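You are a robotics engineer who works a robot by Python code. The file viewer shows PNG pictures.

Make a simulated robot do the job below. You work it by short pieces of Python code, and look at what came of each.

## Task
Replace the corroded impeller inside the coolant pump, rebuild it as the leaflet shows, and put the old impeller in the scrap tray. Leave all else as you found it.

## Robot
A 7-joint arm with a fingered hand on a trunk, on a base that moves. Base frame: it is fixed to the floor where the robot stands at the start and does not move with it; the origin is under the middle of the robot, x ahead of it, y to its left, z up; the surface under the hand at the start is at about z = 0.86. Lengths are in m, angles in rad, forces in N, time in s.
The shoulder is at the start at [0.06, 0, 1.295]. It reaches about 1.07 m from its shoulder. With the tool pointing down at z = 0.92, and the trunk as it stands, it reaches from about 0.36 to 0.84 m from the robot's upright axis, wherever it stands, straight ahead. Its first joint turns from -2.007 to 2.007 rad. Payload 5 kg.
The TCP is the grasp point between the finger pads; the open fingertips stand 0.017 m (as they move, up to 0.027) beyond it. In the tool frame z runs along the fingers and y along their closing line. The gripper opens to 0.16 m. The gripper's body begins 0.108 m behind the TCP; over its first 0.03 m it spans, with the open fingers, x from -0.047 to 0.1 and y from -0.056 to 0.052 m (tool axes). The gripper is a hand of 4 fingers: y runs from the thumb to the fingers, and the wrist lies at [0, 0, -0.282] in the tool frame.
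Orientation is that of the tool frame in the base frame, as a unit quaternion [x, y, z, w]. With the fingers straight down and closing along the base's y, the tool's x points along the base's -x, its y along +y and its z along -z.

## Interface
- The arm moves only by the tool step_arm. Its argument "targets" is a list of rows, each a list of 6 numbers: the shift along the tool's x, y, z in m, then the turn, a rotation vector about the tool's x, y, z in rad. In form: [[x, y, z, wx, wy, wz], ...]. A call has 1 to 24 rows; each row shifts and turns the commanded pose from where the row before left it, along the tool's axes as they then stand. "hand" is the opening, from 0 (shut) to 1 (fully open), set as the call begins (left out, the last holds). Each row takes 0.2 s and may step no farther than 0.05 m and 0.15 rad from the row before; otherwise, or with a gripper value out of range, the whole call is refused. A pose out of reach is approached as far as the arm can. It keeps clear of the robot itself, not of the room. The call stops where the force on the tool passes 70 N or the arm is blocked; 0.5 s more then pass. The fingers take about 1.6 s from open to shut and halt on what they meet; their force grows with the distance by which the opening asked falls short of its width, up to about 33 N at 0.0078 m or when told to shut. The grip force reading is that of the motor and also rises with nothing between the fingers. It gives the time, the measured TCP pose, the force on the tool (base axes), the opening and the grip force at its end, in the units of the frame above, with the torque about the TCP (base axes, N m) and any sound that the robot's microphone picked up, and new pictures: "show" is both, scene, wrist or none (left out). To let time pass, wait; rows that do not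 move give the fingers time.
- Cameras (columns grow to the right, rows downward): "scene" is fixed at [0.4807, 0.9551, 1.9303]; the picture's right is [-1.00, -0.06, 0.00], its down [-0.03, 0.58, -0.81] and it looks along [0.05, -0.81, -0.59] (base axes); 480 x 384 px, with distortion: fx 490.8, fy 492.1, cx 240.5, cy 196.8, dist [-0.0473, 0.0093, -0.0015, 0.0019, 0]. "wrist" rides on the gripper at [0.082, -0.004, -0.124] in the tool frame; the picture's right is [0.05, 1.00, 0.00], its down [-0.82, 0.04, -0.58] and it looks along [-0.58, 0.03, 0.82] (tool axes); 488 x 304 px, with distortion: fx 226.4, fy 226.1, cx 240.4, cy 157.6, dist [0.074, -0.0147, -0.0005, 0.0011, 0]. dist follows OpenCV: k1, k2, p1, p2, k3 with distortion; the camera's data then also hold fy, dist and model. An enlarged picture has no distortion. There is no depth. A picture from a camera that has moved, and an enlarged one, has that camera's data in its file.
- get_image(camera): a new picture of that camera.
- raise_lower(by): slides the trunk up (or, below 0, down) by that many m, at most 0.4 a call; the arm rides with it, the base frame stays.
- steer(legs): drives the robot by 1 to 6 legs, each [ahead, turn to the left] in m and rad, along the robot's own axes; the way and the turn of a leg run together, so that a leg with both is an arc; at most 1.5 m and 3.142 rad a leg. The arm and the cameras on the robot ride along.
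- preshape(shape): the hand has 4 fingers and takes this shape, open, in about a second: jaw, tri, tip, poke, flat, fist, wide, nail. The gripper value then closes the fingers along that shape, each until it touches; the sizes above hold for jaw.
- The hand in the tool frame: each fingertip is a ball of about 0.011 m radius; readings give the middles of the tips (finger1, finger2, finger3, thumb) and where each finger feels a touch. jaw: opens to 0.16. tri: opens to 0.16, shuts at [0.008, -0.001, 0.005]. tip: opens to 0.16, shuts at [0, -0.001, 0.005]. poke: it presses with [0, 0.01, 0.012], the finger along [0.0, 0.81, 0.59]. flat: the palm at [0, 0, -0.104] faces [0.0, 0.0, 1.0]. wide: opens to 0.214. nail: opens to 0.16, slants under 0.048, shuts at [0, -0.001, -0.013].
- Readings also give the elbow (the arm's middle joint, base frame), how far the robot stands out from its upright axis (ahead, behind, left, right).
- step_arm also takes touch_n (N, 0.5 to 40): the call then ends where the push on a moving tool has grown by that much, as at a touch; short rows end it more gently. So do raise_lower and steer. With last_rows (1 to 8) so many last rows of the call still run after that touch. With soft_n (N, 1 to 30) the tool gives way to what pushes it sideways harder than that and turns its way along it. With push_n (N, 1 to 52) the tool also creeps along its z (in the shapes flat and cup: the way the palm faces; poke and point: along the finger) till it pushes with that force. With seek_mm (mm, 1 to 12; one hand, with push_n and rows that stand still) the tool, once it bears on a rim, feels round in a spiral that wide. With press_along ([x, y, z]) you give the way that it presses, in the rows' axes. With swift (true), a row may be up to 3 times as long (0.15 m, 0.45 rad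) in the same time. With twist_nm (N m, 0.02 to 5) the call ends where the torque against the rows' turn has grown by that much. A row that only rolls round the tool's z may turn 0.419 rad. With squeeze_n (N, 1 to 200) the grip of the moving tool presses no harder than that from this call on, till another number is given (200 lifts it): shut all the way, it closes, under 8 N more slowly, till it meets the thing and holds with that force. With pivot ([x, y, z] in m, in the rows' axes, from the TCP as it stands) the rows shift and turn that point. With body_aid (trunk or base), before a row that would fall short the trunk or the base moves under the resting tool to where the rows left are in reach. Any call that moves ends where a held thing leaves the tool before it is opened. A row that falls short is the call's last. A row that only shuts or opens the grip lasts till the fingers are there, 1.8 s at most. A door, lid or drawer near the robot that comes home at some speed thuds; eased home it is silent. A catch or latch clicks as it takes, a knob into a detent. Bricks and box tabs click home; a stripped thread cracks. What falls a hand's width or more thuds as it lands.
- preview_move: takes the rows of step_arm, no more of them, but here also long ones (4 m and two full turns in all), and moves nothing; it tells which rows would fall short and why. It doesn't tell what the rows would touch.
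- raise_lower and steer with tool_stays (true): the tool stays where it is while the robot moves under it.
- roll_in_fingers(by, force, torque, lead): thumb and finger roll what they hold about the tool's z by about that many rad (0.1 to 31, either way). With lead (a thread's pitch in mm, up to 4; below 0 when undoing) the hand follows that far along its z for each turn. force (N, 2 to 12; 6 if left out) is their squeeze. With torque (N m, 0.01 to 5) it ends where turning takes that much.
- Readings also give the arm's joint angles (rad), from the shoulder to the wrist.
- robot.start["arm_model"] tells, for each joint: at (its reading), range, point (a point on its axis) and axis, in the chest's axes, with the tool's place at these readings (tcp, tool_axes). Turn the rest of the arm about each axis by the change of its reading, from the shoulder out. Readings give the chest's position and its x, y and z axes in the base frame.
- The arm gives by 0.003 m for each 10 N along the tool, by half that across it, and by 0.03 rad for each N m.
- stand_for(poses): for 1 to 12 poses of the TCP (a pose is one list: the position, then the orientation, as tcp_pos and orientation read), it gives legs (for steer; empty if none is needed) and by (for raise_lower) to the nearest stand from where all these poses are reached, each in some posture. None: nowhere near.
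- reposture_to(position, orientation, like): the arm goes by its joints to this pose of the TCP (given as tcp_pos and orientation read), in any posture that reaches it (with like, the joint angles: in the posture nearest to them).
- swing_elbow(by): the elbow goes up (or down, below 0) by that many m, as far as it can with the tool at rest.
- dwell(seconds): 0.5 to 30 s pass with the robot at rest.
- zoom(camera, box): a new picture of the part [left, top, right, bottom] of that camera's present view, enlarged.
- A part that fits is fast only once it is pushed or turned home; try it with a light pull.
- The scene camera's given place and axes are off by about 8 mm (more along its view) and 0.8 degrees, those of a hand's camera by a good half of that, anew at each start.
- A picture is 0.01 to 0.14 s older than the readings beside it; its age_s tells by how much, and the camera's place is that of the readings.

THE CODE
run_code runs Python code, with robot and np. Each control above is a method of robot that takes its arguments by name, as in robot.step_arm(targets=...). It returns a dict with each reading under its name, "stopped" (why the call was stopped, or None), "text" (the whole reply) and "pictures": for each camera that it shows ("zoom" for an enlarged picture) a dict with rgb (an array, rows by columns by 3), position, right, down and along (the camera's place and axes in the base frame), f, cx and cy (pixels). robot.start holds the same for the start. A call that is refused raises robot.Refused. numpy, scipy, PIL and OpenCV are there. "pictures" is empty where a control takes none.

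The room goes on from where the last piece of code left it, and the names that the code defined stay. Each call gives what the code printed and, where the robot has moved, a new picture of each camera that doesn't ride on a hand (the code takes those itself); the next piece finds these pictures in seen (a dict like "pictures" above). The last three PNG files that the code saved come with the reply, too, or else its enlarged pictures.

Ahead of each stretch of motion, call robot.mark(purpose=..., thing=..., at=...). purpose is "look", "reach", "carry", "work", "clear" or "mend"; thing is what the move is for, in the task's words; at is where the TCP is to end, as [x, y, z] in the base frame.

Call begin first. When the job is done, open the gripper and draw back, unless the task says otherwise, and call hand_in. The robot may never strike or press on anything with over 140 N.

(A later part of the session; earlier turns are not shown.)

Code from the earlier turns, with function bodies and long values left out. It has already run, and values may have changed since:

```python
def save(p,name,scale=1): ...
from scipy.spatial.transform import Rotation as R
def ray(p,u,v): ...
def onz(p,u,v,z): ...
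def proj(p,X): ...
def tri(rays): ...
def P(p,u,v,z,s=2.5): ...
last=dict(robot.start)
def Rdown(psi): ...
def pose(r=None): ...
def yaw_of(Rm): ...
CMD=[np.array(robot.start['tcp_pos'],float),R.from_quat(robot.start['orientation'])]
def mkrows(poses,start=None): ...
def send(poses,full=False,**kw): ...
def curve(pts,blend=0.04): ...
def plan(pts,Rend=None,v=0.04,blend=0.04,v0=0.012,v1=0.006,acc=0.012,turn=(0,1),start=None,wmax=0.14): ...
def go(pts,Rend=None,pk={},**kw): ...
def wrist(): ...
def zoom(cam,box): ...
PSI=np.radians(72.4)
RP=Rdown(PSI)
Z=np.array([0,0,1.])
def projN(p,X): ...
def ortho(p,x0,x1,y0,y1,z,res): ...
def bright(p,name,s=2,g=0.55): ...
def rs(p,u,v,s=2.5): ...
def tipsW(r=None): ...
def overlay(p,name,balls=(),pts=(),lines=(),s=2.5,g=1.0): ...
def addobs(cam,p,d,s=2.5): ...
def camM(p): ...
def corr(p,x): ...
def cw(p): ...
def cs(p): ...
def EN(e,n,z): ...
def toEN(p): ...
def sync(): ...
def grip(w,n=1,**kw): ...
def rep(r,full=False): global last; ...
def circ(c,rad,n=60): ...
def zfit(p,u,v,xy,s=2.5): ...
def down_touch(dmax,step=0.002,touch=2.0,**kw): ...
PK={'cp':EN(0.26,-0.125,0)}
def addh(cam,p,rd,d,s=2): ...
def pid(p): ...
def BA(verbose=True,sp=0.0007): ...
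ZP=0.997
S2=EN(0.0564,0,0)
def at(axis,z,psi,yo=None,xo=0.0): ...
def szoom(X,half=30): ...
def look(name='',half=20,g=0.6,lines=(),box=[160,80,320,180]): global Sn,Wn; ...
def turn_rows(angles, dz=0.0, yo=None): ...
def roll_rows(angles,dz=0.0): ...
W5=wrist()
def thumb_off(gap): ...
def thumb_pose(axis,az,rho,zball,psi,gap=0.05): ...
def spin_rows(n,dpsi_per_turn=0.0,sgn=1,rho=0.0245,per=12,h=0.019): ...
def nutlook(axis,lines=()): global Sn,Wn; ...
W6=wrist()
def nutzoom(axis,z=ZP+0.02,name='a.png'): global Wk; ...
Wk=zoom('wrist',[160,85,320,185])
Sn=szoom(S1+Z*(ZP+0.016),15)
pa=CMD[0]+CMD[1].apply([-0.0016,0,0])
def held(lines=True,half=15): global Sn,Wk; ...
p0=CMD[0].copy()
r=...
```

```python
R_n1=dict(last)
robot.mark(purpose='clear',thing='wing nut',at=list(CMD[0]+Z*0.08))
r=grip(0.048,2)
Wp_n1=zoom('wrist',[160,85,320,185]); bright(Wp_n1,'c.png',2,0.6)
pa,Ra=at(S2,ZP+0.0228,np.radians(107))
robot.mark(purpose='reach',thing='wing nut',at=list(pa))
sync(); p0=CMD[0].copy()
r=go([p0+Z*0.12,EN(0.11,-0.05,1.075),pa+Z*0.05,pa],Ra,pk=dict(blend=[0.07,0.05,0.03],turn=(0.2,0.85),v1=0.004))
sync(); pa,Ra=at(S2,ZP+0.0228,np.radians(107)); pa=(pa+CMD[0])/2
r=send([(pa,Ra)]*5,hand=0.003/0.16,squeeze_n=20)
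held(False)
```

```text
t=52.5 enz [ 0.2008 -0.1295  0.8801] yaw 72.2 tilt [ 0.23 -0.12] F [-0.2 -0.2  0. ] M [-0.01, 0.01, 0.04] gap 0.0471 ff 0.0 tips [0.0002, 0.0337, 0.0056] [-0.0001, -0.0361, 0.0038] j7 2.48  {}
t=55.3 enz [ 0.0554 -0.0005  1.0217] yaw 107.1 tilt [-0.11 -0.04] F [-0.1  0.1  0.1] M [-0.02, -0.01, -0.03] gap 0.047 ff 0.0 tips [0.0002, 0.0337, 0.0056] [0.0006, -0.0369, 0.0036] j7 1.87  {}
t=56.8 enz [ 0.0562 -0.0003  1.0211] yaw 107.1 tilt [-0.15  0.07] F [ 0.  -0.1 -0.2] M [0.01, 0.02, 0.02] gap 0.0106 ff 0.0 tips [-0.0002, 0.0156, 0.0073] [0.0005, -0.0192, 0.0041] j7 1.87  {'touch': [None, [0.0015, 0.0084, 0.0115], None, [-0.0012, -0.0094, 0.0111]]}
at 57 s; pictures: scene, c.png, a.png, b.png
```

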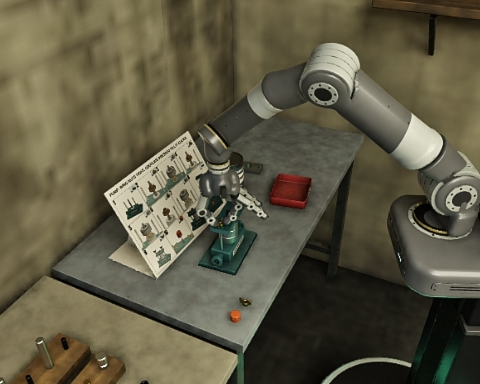

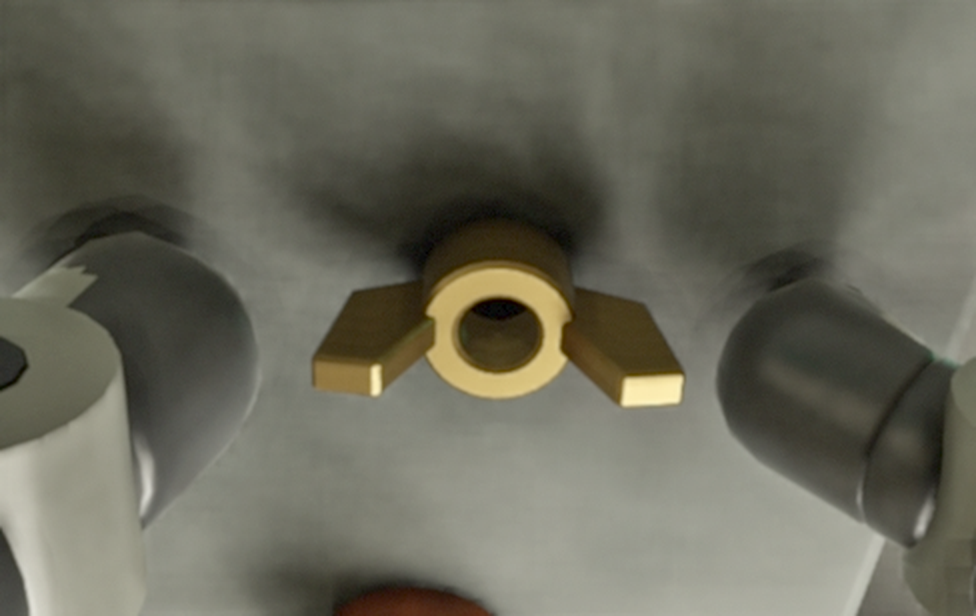

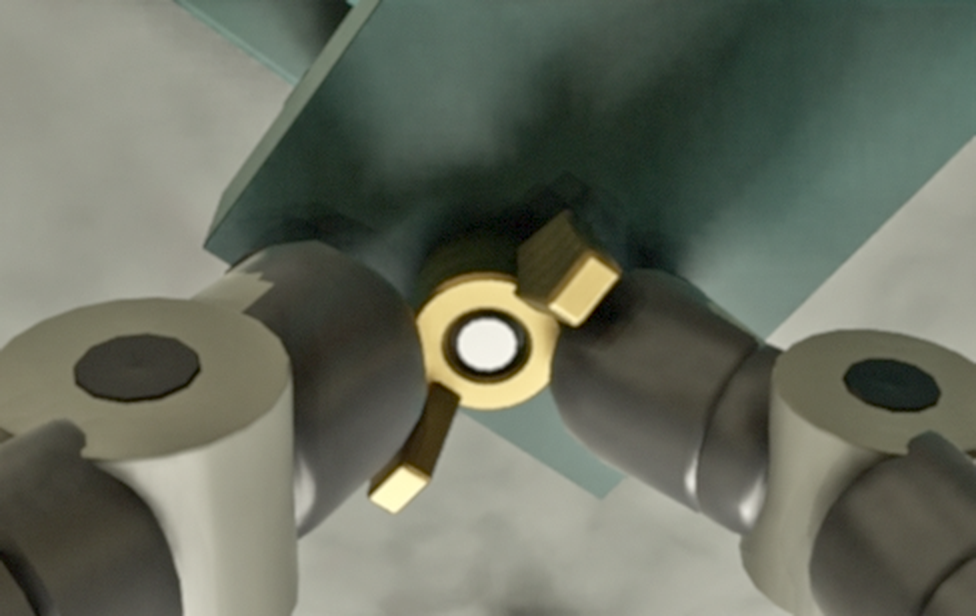

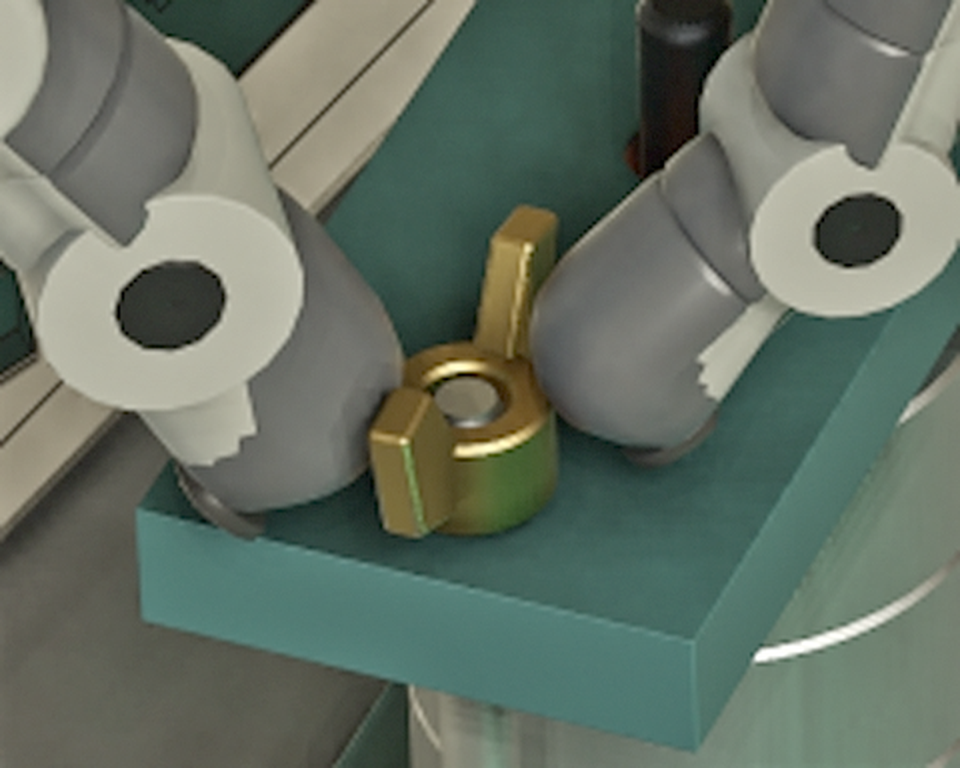

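```python
robot.mark(purpose='work',thing='wing nut',at=list(CMD[0]))
r=send(turn_rows([0.06]*8+[0.08]*2,dz=0.00125),twist_nm=0.3)
held(False)
```

```text
t=59.2 enz [0.0559 0.0001 1.0211] yaw 143.8 tilt [-0.    0.11] F [-0.7  0.7  3.4] M [0.0, 0.0, -0.06] gap 0.0078 ff 4.4 tips [-0.0004, 0.0131, 0.0057] [0.0, -0.0162, 0.0044] j7 1.35  {'touch': [None, [0.0016, 0.0079, 0.0126], None, [-0.0045, -0.0093, 0.0081]]}
at 59 s; pictures: scene, a.png, b.png
```

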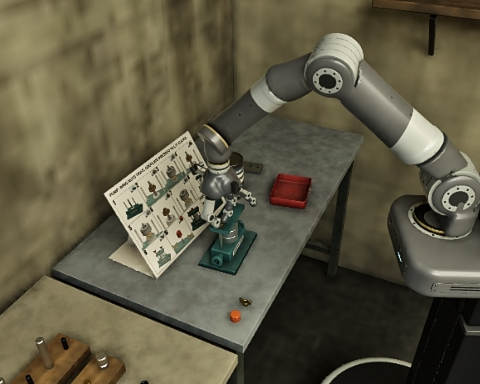

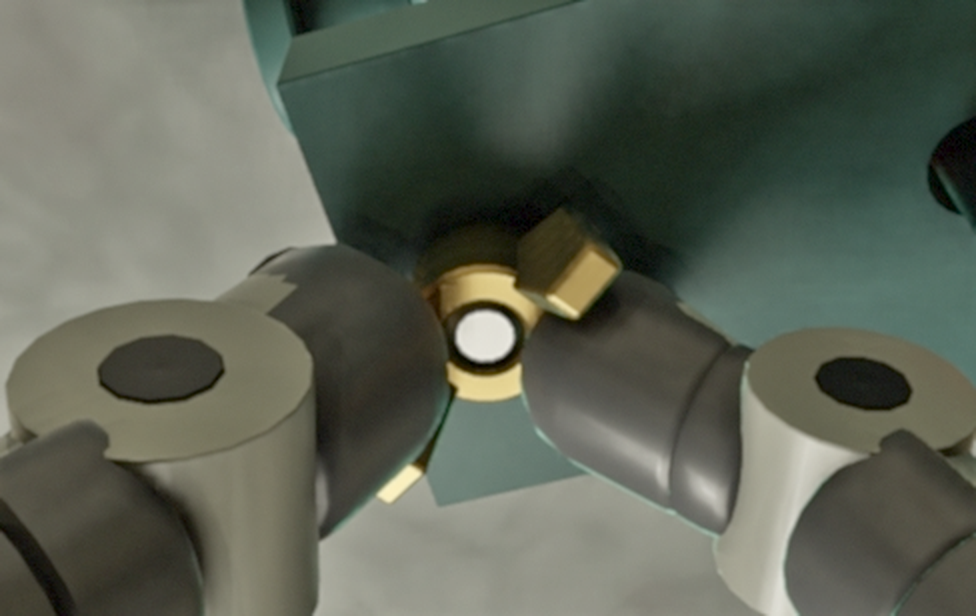

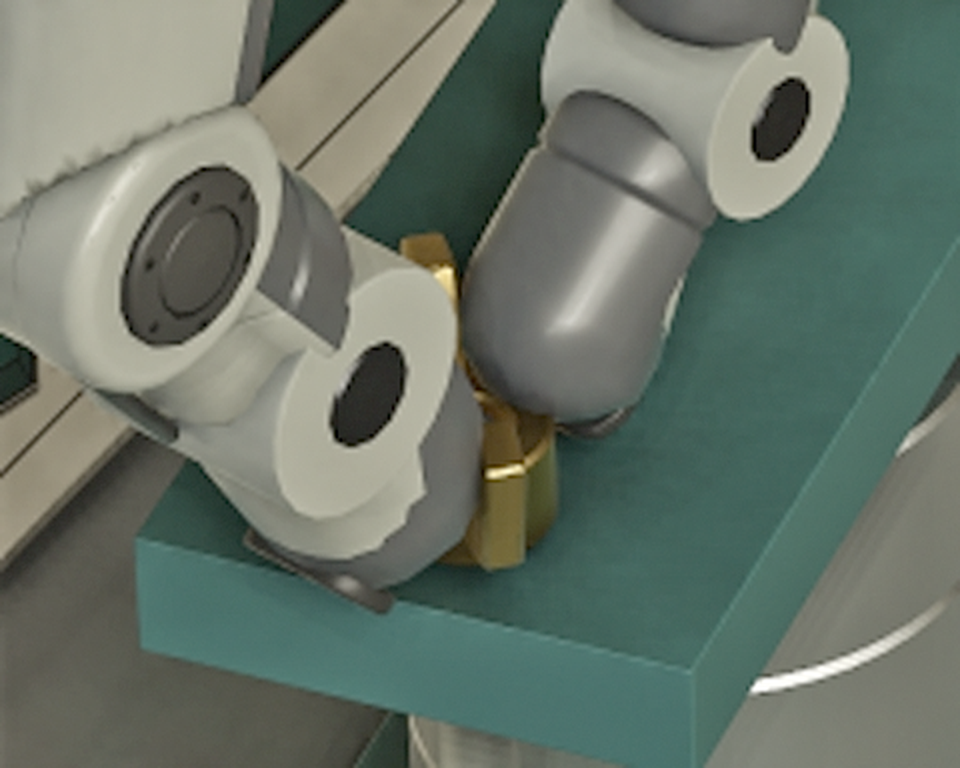

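```python
SP=dict(axis=S2,az=np.radians(52),rise=0.0001,psi=np.radians(113))
sync(); ps=[(CMD[0].copy(),CMD[1])]
for f,psd in ((0.15,137),(0.5,129),(0.85,121),(1,113)):
    ps.append(thumb_pose(S2,np.radians(54-2*f),0.038+(0.023-0.038)*f,ZP+0.0192,np.radians(psd)))
ps+=spin_rows(19,(PSI-SP['psi'])/(19/12),rho=0.023)
r=send(ps,hand=0.05/0.16)
print(np.degrees(SP['az']),SP['rise'],'thumb',toEN(tipsW()[3])-toEN(S2))
if not r['stopped']:
    r=send(spin_rows(24,0,rho=0.023))
    print(np.degrees(SP['az']),SP['rise'],'thumb',toEN(tipsW()[3])-toEN(S2))
nutzoom(S2)
Sn=szoom(S2+Z*(ZP+0.016),15); overlay(cs(Sn),'b.png',lines=[circ(S2+Z*(ZP+SP['rise']),0.0086)],s=2,g=0.6)
```

```text
t=65.5 enz [ 0.0326 -0.0355  1.0219] yaw 72.3 tilt [ 0.07 -0.09] F [-0.6 -2.8  0.8] M [0.01, -0.02, -0.01] gap 0.0478 ff 0.1 tips [0.0, 0.0348, 0.0061] [0.0004, -0.0343, 0.003] j7 2.30  {'touch': [None, None, None, [-0.0076, -0.0465, 0.0009]]}
621.9999999999999 0.0020791666666666667 thumb [-0.0242 -0.0012  1.0188]
t=70.9 enz [ 0.0334 -0.0363  1.025 ] yaw 72.3 tilt [-0.09 -0.07] F [-1.1 -3.6  0. ] M [0.01, -0.01, 0.0] gap 0.0485 ff 0.1 tips [0.0, 0.0348, 0.0061] [-0.0002, -0.0352, 0.0042] j7 2.30  {'touch': [None, None, None, [-0.0093, -0.0466, 0.0016]]}
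1341.999999999999 0.004579166666666662 thumb [-0.0229 -0.0011  1.0208]
at 71 s; pictures: scene, a.png, b.png
```

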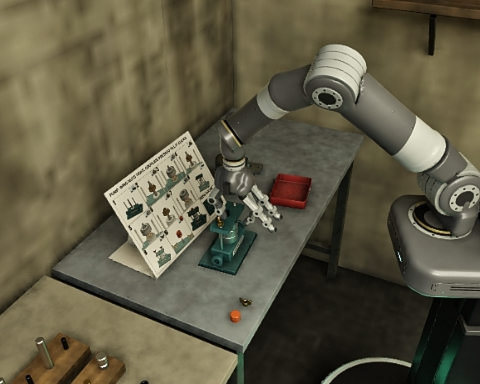

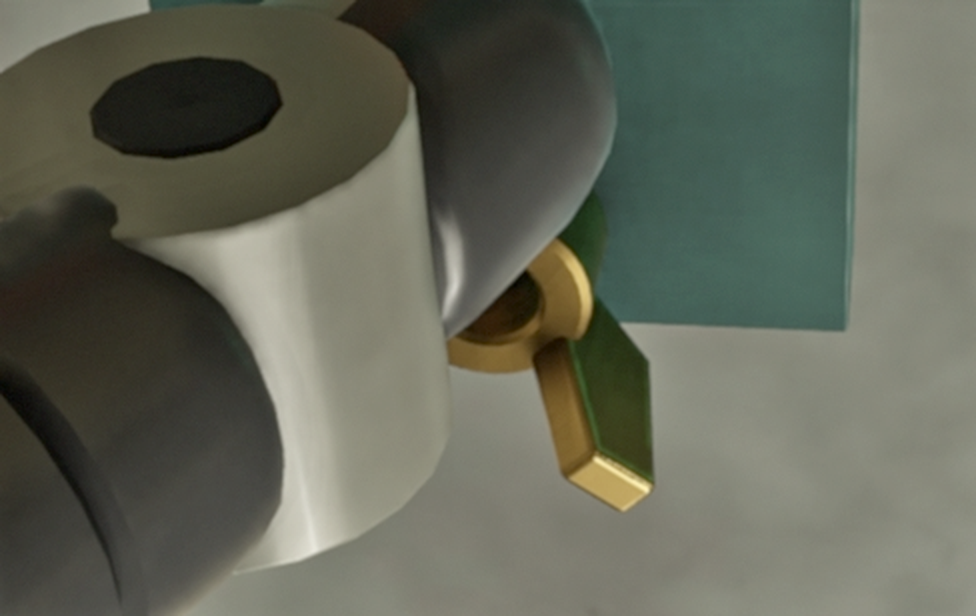

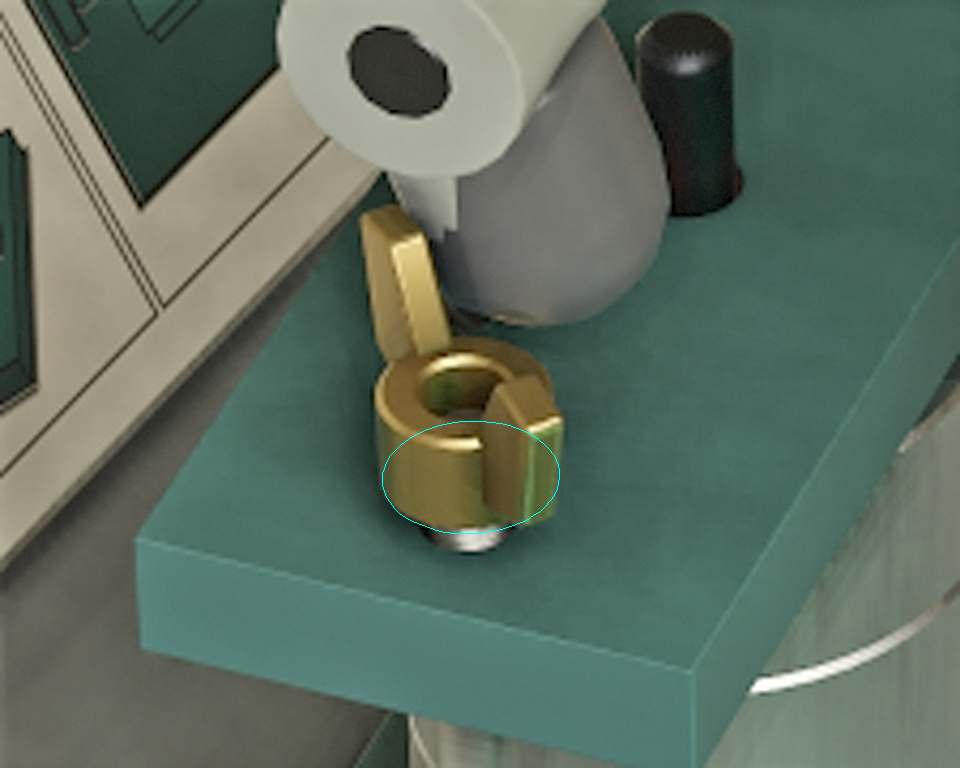

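```python
ps=spin_rows(24,0,rho=0.0228,per=24*360/(2103-np.degrees(SP['az'])),h=0.0187)
r=send(ps)
print(np.degrees(SP['az'])%360,SP['rise'],'thumb',toEN(tipsW()[3])-toEN(S2))
nutzoom(S2)
Sn=szoom(S2+Z*(ZP+0.016),15); overlay(cs(Sn),'b.png',lines=[circ(S2+Z*(ZP+0.0063),0.0086)],s=2,g=0.6)
```

```text
t=76.7 enz [ 0.0423 -0.0218  1.0254] yaw 72.3 tilt [-0.09 -0.07] F [-0.9 -0.8  0.4] M [0.0, 0.02, -0.02] gap 0.05 ff 0.1 tips [0.0, 0.0348, 0.0061] [-0.0006, -0.0376, 0.0038] j7 2.32  {}
303.0000000000009 0.007221527777777785 thumb [-0.0136  0.0158  1.0216]
at 77 s; pictures: scene, a.png, b.png
```

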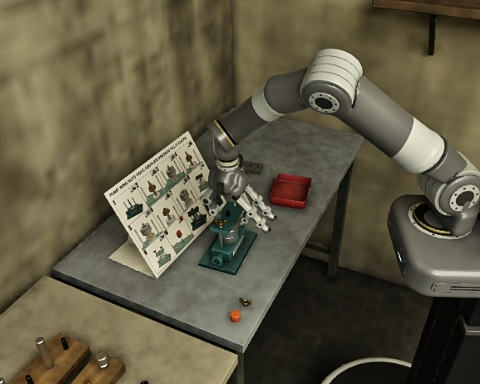

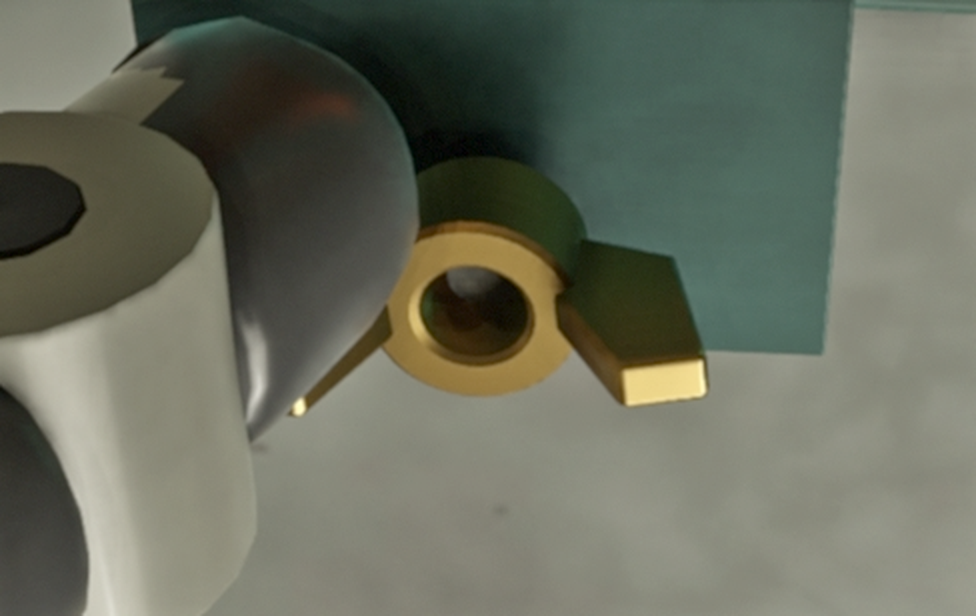

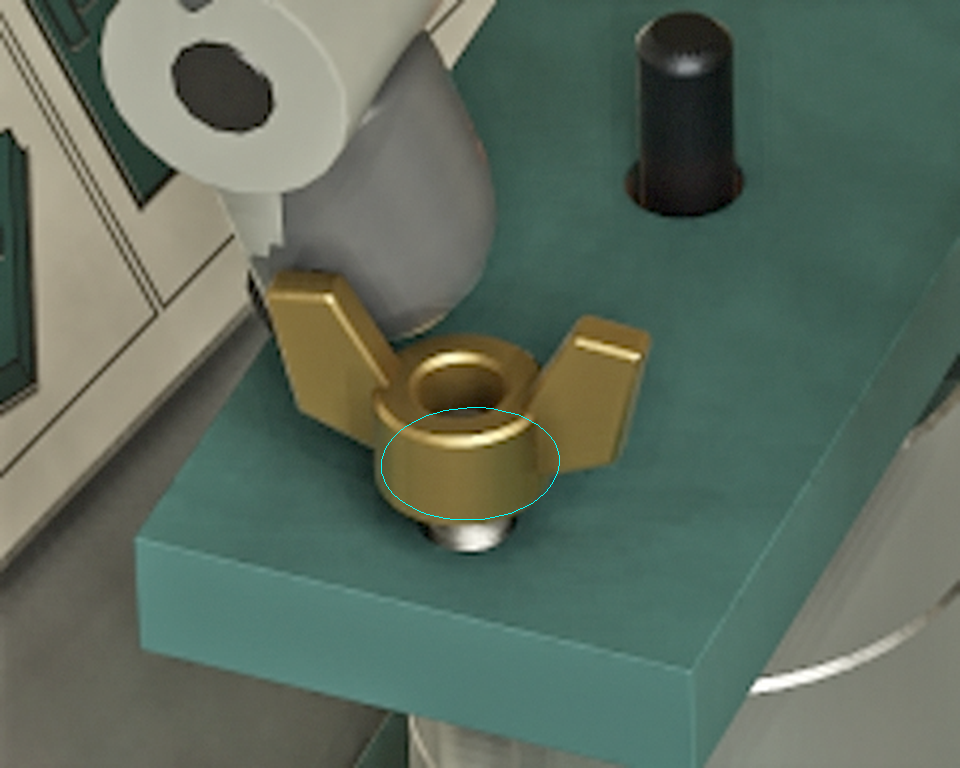

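```python
Xb,e=tri([rs(cw(Wk),476,314,2),rs(cs(Sn),459,386,2)]); print('boss',toEN(Xb),e)
Xw,e=tri([rs(cw(Wk),663,381,2),rs(cs(Sn),612,339,2)]); print('wing',toEN(Xw),e)
w1=P(cs(Sn),304,283,Xw[2],2); w2=P(cs(Sn),612,339,Xw[2],2); az=np.degrees(np.arctan2(*(w2-w1)[1::-1])); print(az,np.degrees(np.arctan2(*(Xw-Xb)[1::-1])),toEN((w1+w2)/2))
sync(); psi=np.radians(az-90); Rn=Rdown(psi); nut=(w1+w2)/2
pa,_=at(nut,Xw[2]+0.0012,psi,yo=0.0)
d=Rn.inv().apply(pa-CMD[0]); print(d)
mid=CMD[0]+Rn.apply([0.002,d[1],d[2]])
r=go([mid,pa],Rn,pk=dict(v=0.008,v0=0.006,v1=0.004,blend=0.005))
held()
```

```text
boss [0.0584 0.0005 1.0145] [0.0005394295665062484, 0.0005394295665059924]
wing [ 0.0574 -0.015   1.0238] [0.0006941059613774317, 0.0006941059613776015]
166.56518165959977 166.2009041222376 [ 0.0585 -0.0002  1.0238]
[-0.0146 -0.0227  0.0004]
t=78.3 enz [ 0.0598 -0.0003  1.0258] yaw 76.6 tilt [-0.06  0.09] F [ 0.5 -0.2  0.5] M [-0.01, 0.01, -0.01] gap 0.05 ff 0.1 tips [0.0, 0.0348, 0.0061] [-0.0006, -0.0376, 0.0038] j7 2.29  {}
at 78 s; pictures: scene, a.png, b.png
```

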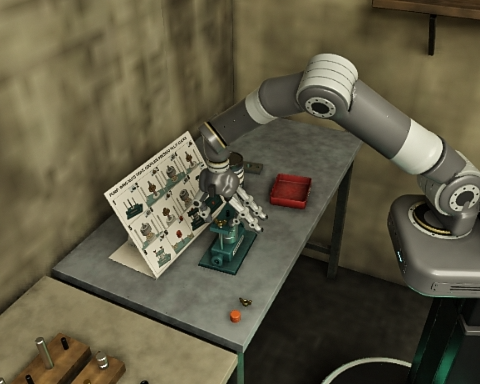

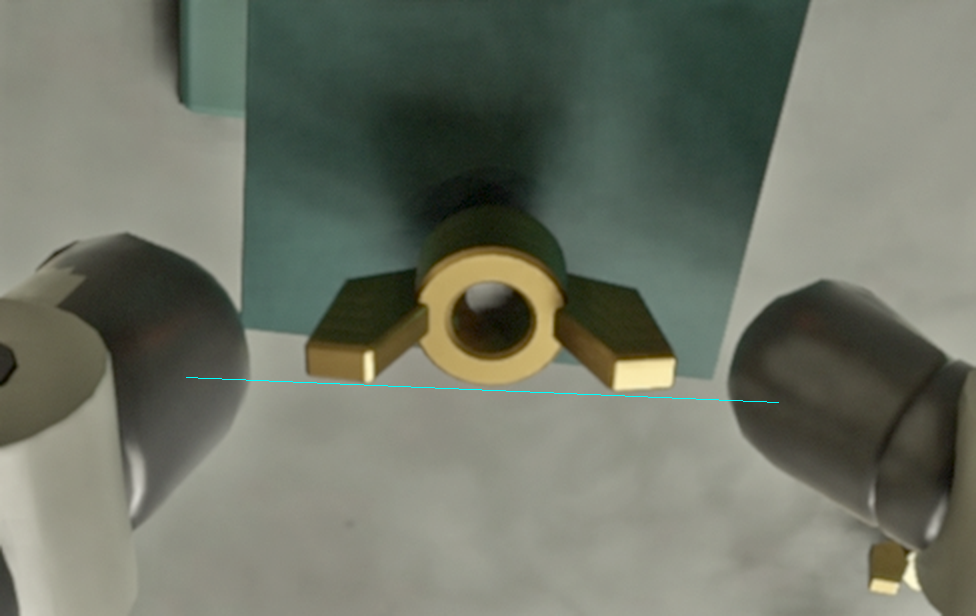

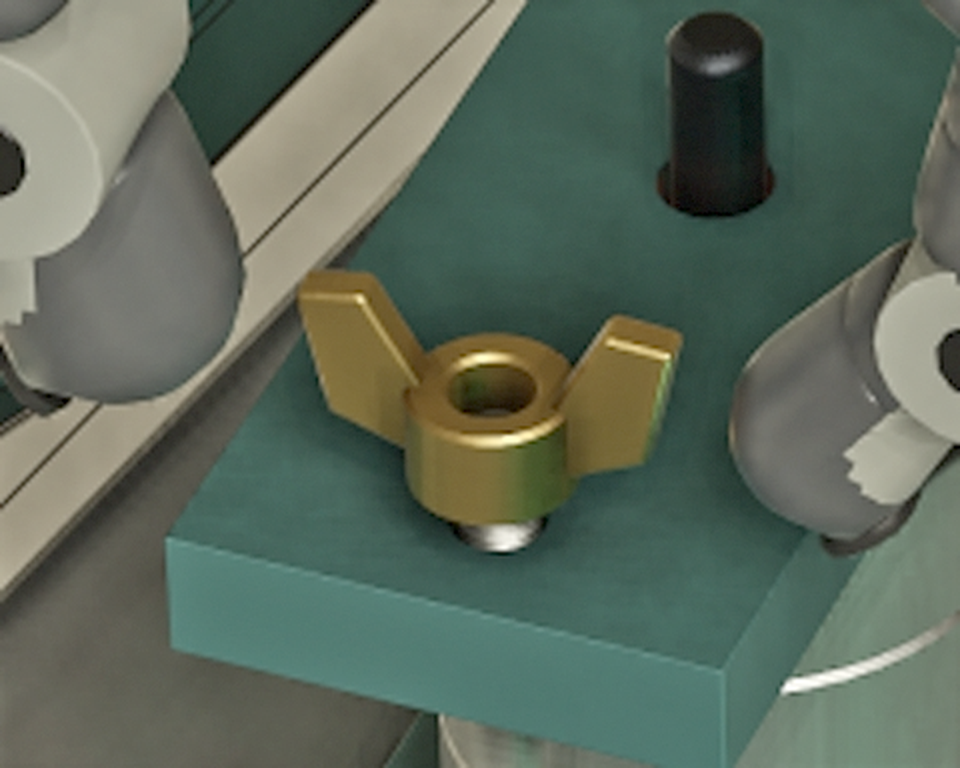

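```python
pa=CMD[0]+CMD[1].apply([0.0021,0,0])
r=send([(pa,CMD[1])]*5,hand=0.0,squeeze_n=7)
G_n2=dict(last)
ok=r.get('touch') and r['touch'][1] and r['touch'][3] and abs(r['finger_gap']-0.0337)<0.003
print(ok)
if ok:
    p0=CMD[0].copy()
    r=send([(p0+Z*d,CMD[1]) for d in np.cumsum([0.002,0.003,0.004,0.005])],touch_n=4)
held(False)
```

```text
t=79.8 enz [0.0553 0.0003 1.025 ] yaw 76.6 tilt [-0.06  0.09] F [0.1 0.1 0.1] M [0.0, 0.01, 0.02] gap 0.034 ff 6.6 tips [-0.0005, 0.0271, 0.0061] [0.0001, -0.0287, 0.0036] j7 2.29  {'touch': [None, [-0.0003, 0.0178, 0.0033], None, [0.0002, -0.0191, 0.0019]]}
True
t=81.0 enz [ 0.0571 -0.001   1.0408] yaw 76.6 tilt [-0.06  0.09] F [0.8 0.5 0. ] M [-0.02, 0.01, -0.01] gap 0.034 ff 7.2 tips [-0.0005, 0.0271, 0.0061] [0.0001, -0.0287, 0.0036] j7 2.29  {'touch': [None, [0.0, 0.0178, 0.004], None, [0.0002, -0.0191, 0.002]]}
at 81 s; pictures: scene, a.png, b.png
```

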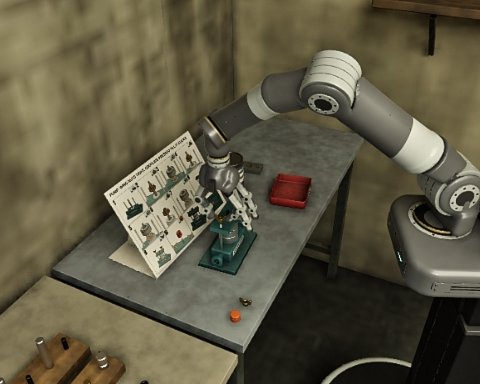

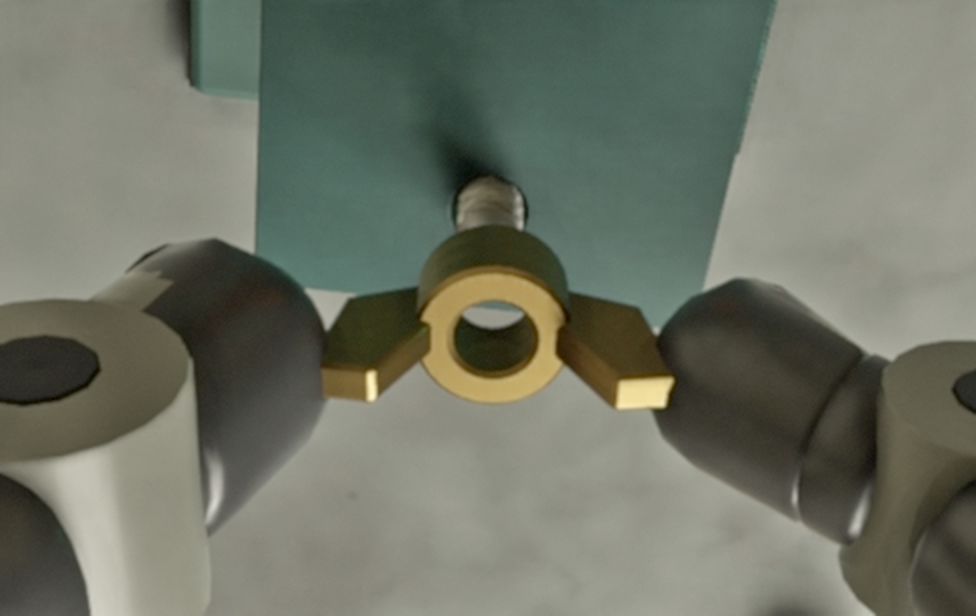

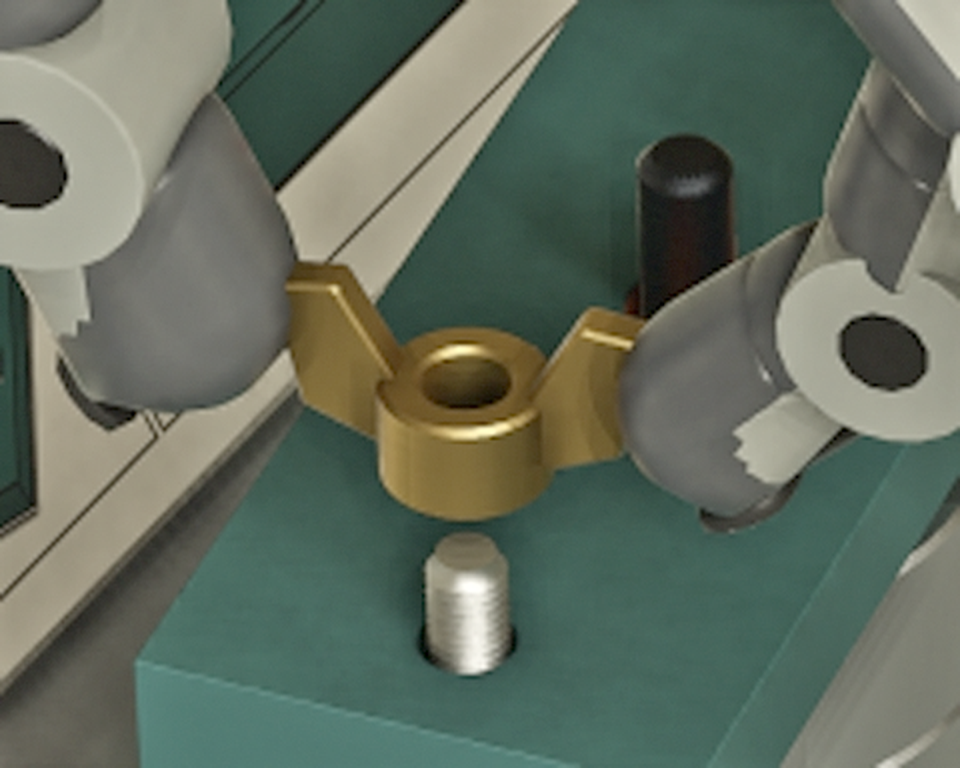

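```python
def send(poses,full=False,gain=0.3,**kw):
    rows=mkrows(poses)
    r=robot.step_arm(targets=rows,**kw); rep(r,full)
    pm,Rm=pose(r)
    if r['stopped'] or any(k in kw for k in ('push_n','soft_n','seek_mm')): CMD[0],CMD[1]=pm,Rm
    else:
        CMD[0],CMD[1]=np.array(poses[-1][0],float),poses[-1][1]
        if np.linalg.norm(r['ft_force'])<2.5:
            CMD[0]=CMD[0]+gain*(pm-CMD[0]); CMD[1]=R.from_rotvec(gain*(Rm*CMD[1].inv()).as_rotvec())*CMD[1]
    return r
CMD[0]=CMD[0]+0.4*(pose()[0]-CMD[0])
PK['n2']=EN(0.148,-0.13,0)
robot.mark(purpose='carry',thing='wing nut',at=list(PK['n2']+Z*0.881))
r=go([EN(0.08,-0.03,1.055),PK['n2']+Z*1.0,PK['n2']+Z*0.8812],RP,pk=dict(blend=[0.03,0.06],turn=(0.05,0.7),v1=0.003,acc=0.010))
held(False)
```

```text
t=83.5 enz [ 0.1483 -0.1297  0.8809] yaw 72.4 tilt [ 0.23 -0.12] F [-0.3  0.2  0.4] M [0.01, -0.03, 0.02] gap 0.034 ff 7.1 tips [0.0006, 0.0262, 0.006] [0.0001, -0.0287, 0.0036] j7 2.35  {'touch': [None, [-0.0009, 0.0173, 0.0038], None, [0.0006, -0.0191, 0.0024]]}
at 83 s; pictures: scene, a.png, b.png
```

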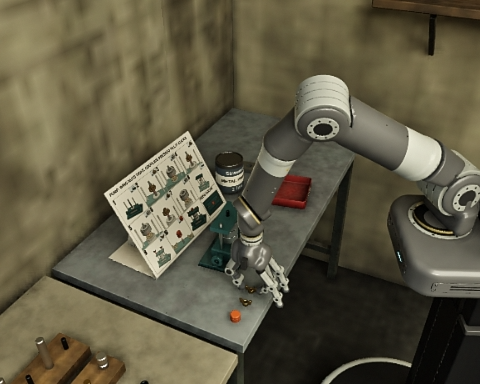

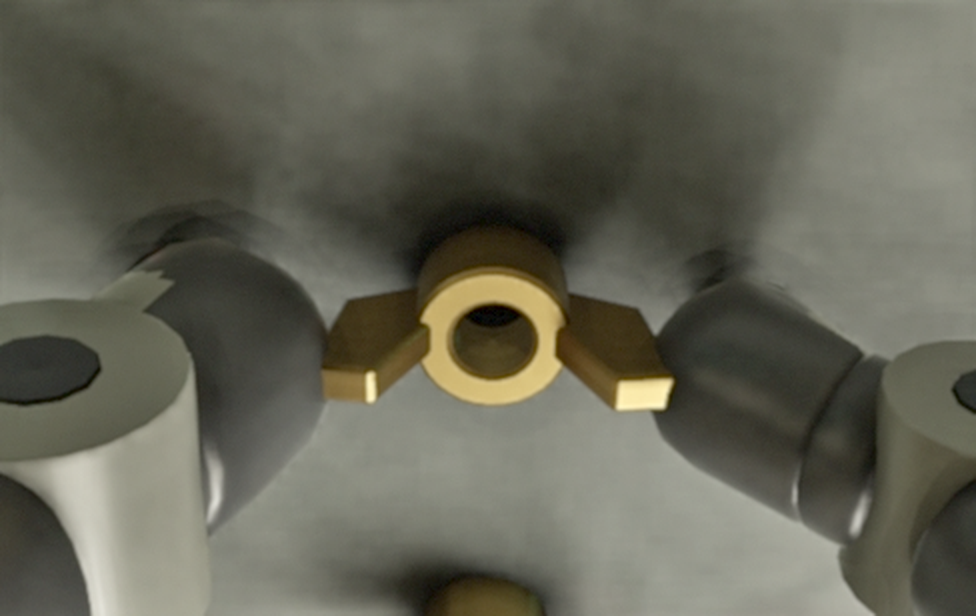

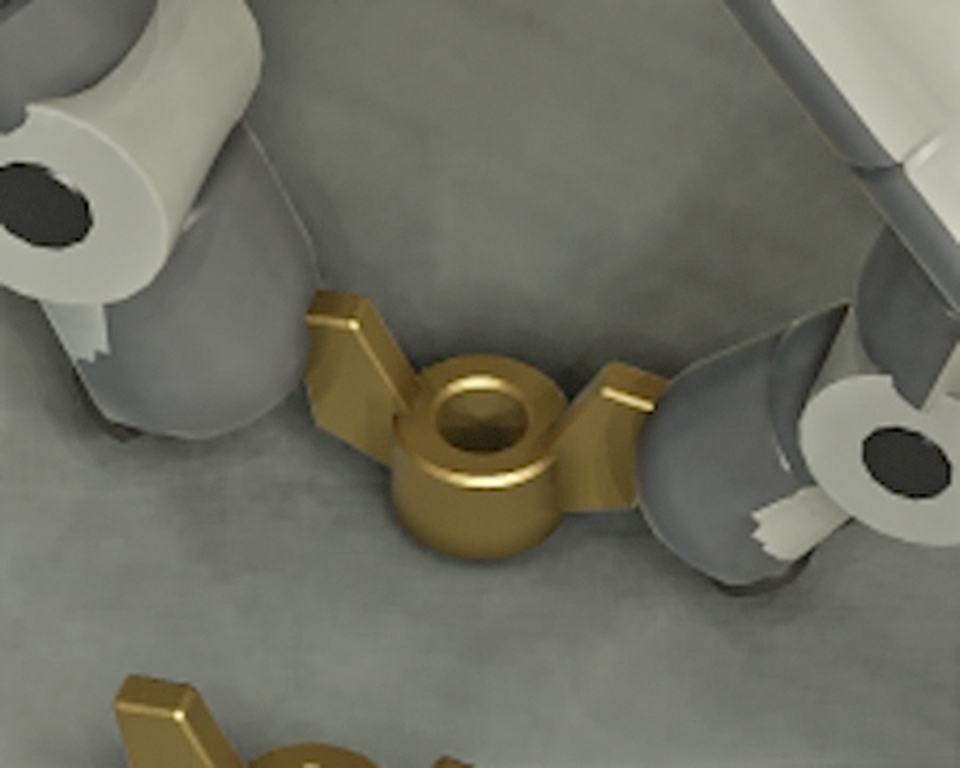

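```python
R_n2=dict(last)
robot.mark(purpose='clear',thing='wing nut',at=list(CMD[0]+Z*0.08))
r=grip(0.048,2)
Wp_n2=zoom('wrist',[160,85,320,185])
robot.mark(purpose='reach',thing='top plate',at=list(EN(0,0,1.002)))
p0=CMD[0].copy()
r=go([p0+Z*0.15,EN(0.04,-0.035,1.075),EN(0,0,1.06)],RP,pk=dict(blend=[0.07,0.04],v1=0.006))
r=rep(robot.preshape(shape='jaw')); print(r['fingertips'])
W7=wrist(); W7z=zoom('wrist',[100,5,380,180]); bright(W7z,'a.png',2.5,0.7)
S7z=zoom('scene',[200,195,260,243]); bright(S7z,'b.png',2.5,0.7)
u,v=proj(cw(W7),EN(0,0,ZP)); Wh=zoom('wrist',[u-24,v-15,u+24,v+15]); bright(Wh,'c.png',1.5,0.45)
```

```text
t=85.2 enz [ 0.148  -0.1297  0.8812] yaw 72.4 tilt [ 0.23 -0.12] F [ 0.  -0.1  0. ] M [-0.01, -0.01, -0.02] gap 0.0468 ff 0.1 tips [-0.0002, 0.0332, 0.0065] [0.0, -0.0361, 0.0045] j7 2.35  {}
t=87.9 enz [0.     0.0017 1.0607] yaw 72.4 tilt [ 0.3  -0.21] F [ 0.3 -0.2  0.5] M [-0.03, -0.01, 0.01] gap 0.0472 ff 0.1 tips [-0.0002, 0.0332, 0.0065] [0.0, -0.0361, 0.0045] j7 2.25  {}
t=88.8 enz [0.0001 0.0014 1.0608] yaw 72.4 tilt [ 0.23 -0.12] F [-0.2 -0.4  0.6] M [0.01, 0.01, 0.03] gap 0.1595 ff 0.0 tips [0.0007, 0.0874, 0.0073] [-0.0003, -0.0896, 0.0067] j7 2.25  {}
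[[0.03, 0.0904, 0.0055], [0.0007, 0.0874, 0.0073], [-0.03, 0.0908, 0.006], [-0.0003, -0.0896, 0.0067]]
at 89 s; pictures: scene, a.png, b.png, c.png
```

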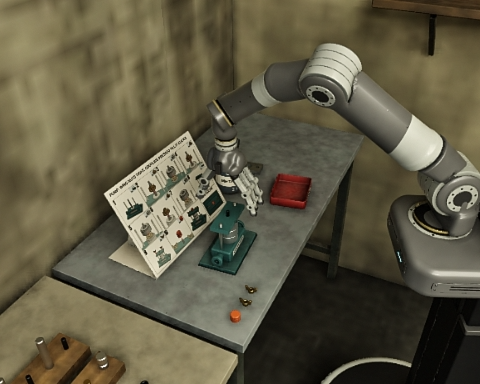

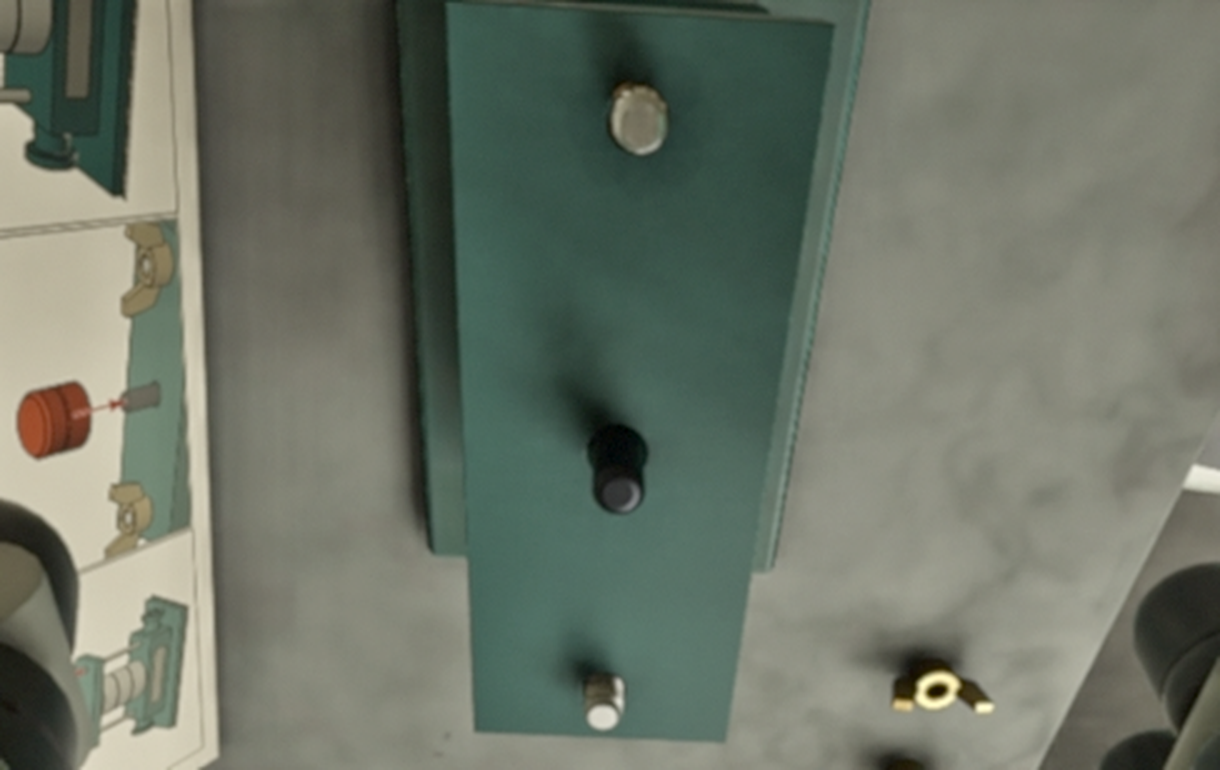

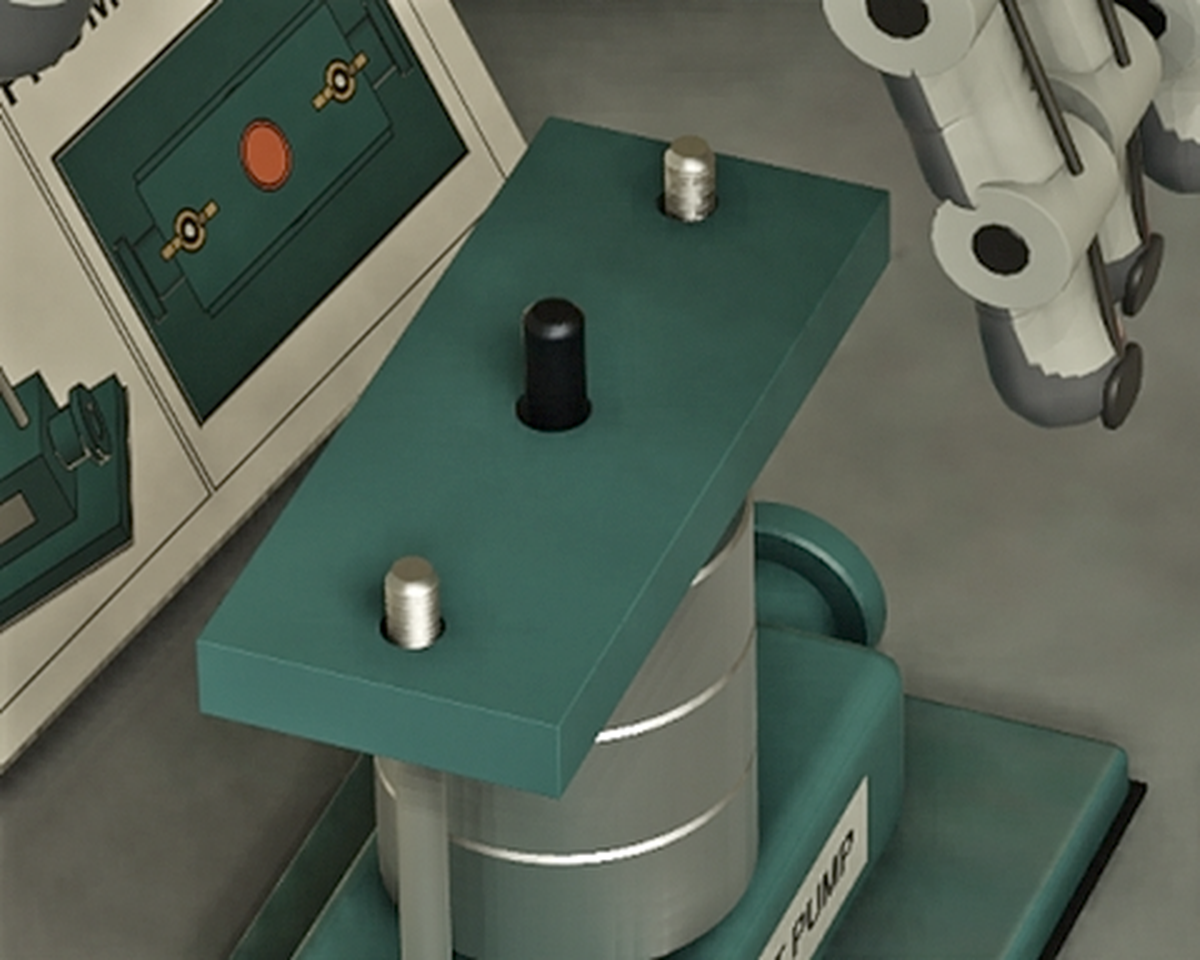

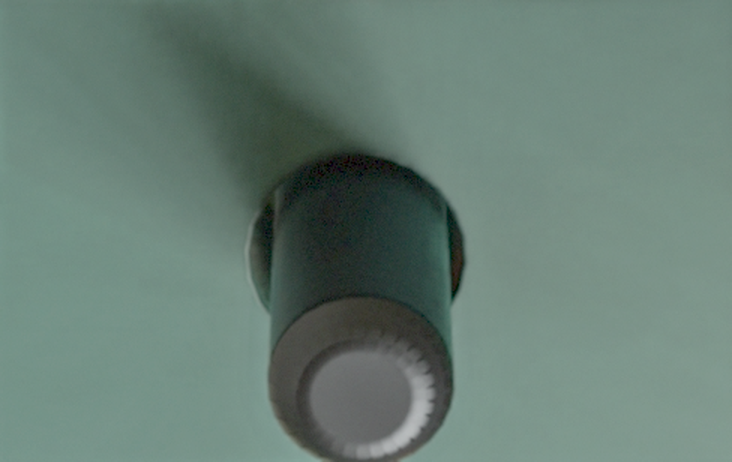

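```python
addobs('w',W7z,{'s1':(638,120),'s2':(603,715),'sh':(619,494),'C':(724,742),'D':(474,731),'B':(834,23)})
addobs('s',S7z,{'s1':(690,146),'s2':(412,568),'sh':(554,311)})
addobs('w',W6,{'s2':(141,379),'A':(571,163),'B':(610,364),'D':(46,275)})
addobs('w',W5,{'sh':(765,186)})
s=BA()
```

```text
w [ 0.0004 -0.0014  0.0069 -0.0039 -0.0021  0.0032] [0.0006 0.0008 0.0011 0.0029 0.0024 0.0031]
s [ 0.0011  0.0011  0.0151  0.0012 -0.001   0.0076] [0.0035 0.0038 0.0053 0.0027 0.0024 0.0017]
rms 0.5479359386511212 max 2.312551723498124
A [ 0.5959 -0.3127  0.9968] [-0.0711  0.0292  0.9968] [0.0005 0.0006 0.0011]
B [ 0.5409 -0.2946  0.9967] [-0.0704 -0.0288  0.9967] [0.0005 0.0005 0.0011]
C [ 0.5838 -0.161   0.9971] [ 0.0699 -0.0283  0.9971] [0.0005 0.0007 0.0011]
D [ 0.6386 -0.1789  0.9969] [0.0695 0.0294 0.9969] [0.0006 0.0007 0.0011]
cp [ 0.5895 -0.2372  1.0254] [-0.001   0.0002  1.0254] [0.0005 0.0006 0.0011]
cp3 [0.55   0.0486 0.8856] [ 0.2595 -0.1239  0.8856] [0.0006 0.001  0.0017]
k1 [0.6794 0.3382 0.8539] [ 0.5747 -0.0881  0.8539] [0.0044 0.0227 0.0123]
lc [ 0.7968 -0.0925  0.8623] [0.1996 0.1541 0.8623] [0.0012 0.0015 0.002 ]
m1 [ 0.6801 -0.1583  0.8585] [0.1017 0.0627 0.8585] [0.0008 0.001  0.0017]
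m2 [ 0.5617 -0.1202  0.8585] [ 0.1021 -0.0617  0.8585] [0.0007 0.0011 0.0017]
m3 [ 0.4994 -0.3158  0.8585] [-0.1032 -0.0619  0.8585] [0.0007 0.001  0.0017]
s1 [ 0.5725 -0.2907  1.0076] [-0.0571  0.0001  1.0076] [0.0004 0.0005 0.0011]
s2 [ 0.607  -0.1831  1.0079] [0.0558 0.0005 1.0079] [0.0005 0.0006 0.0011]
sh [ 0.5897 -0.2367  1.0157] [-0.0005  0.0002  1.0157] [0.0005 0.0005 0.0011]
tc [0.5251 0.1343 0.8572] [ 0.3337 -0.1736  0.8572] [0.0007 0.0015 0.0016]
{'fcap': array([-0.0139,  0.0411, -0.0124]), 'tcap': array([-0.0166, -0.0333, -0.0192])}
[[ 0.0003 -0.     -0.    ]
 [-0.0003  0.     -0.    ]
 [-0.0005  0.0006  0.0001]
 [-0.0001  0.0005 -0.0003]
 [ 0.0007  0.0001  0.0007]
 [-0.0001 -0.0001 -0.0007]
 [-0.0003 -0.0009 -0.    ]]
at 89 s; pictures: none, as the robot has not moved
```

```python
C=np.array([0.5897,-0.2368,0.0]); S1=EN(-0.0565,0,0); S2=EN(0.0565,0,0)
CMD[0]=CMD[0]+0.3*(pose()[0]-CMD[0])
r=go([EN(0,0,1.0022)],RP,hand=0.072/0.16,pk=dict(v=0.02,v0=0.008,v1=0.004))
r=send([(EN(0,0,1.0022),RP)],hand=0,squeeze_n=20)
print(r['fingertips'])
def held2(half=30,box=[100,20,380,195],g=0.65):
    global Wk,Sn
    Wk=zoom('wrist',box); bright(Wk,'a.png',2.5,g)
    Sn=szoom(pose()[0]-Z*0.01,half); bright(Sn,'b.png',2.5,g)
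held2()
```

```text
t=90.1 enz [ 0.     -0.0005  1.0009] yaw 72.5 tilt [-0.2   0.28] F [ 0.1  0.8 -0.1] M [0.02, -0.03, 0.06] gap 0.0895 ff 0.1 tips [-0.0001, 0.049, 0.0063] [-0.0002, -0.0635, 0.0039] j7 2.24  {}
t=90.8 enz [-0.0001  0.      1.0035] yaw 72.5 tilt [-0.2   0.28] F [-0.1  0.6 -0.2] M [0.01, -0.02, -0.01] gap 0.0661 ff 0.2 tips [0.0009, 0.0403, 0.0063] [0.0003, -0.0497, 0.0039] j7 2.24  {}
[[0.0302, 0.0395, 0.0069], [0.0009, 0.0403, 0.0063], [-0.0298, 0.0403, 0.0059], [0.0003, -0.0497, 0.0039]]
at 91 s; pictures: scene, a.png, b.png
```

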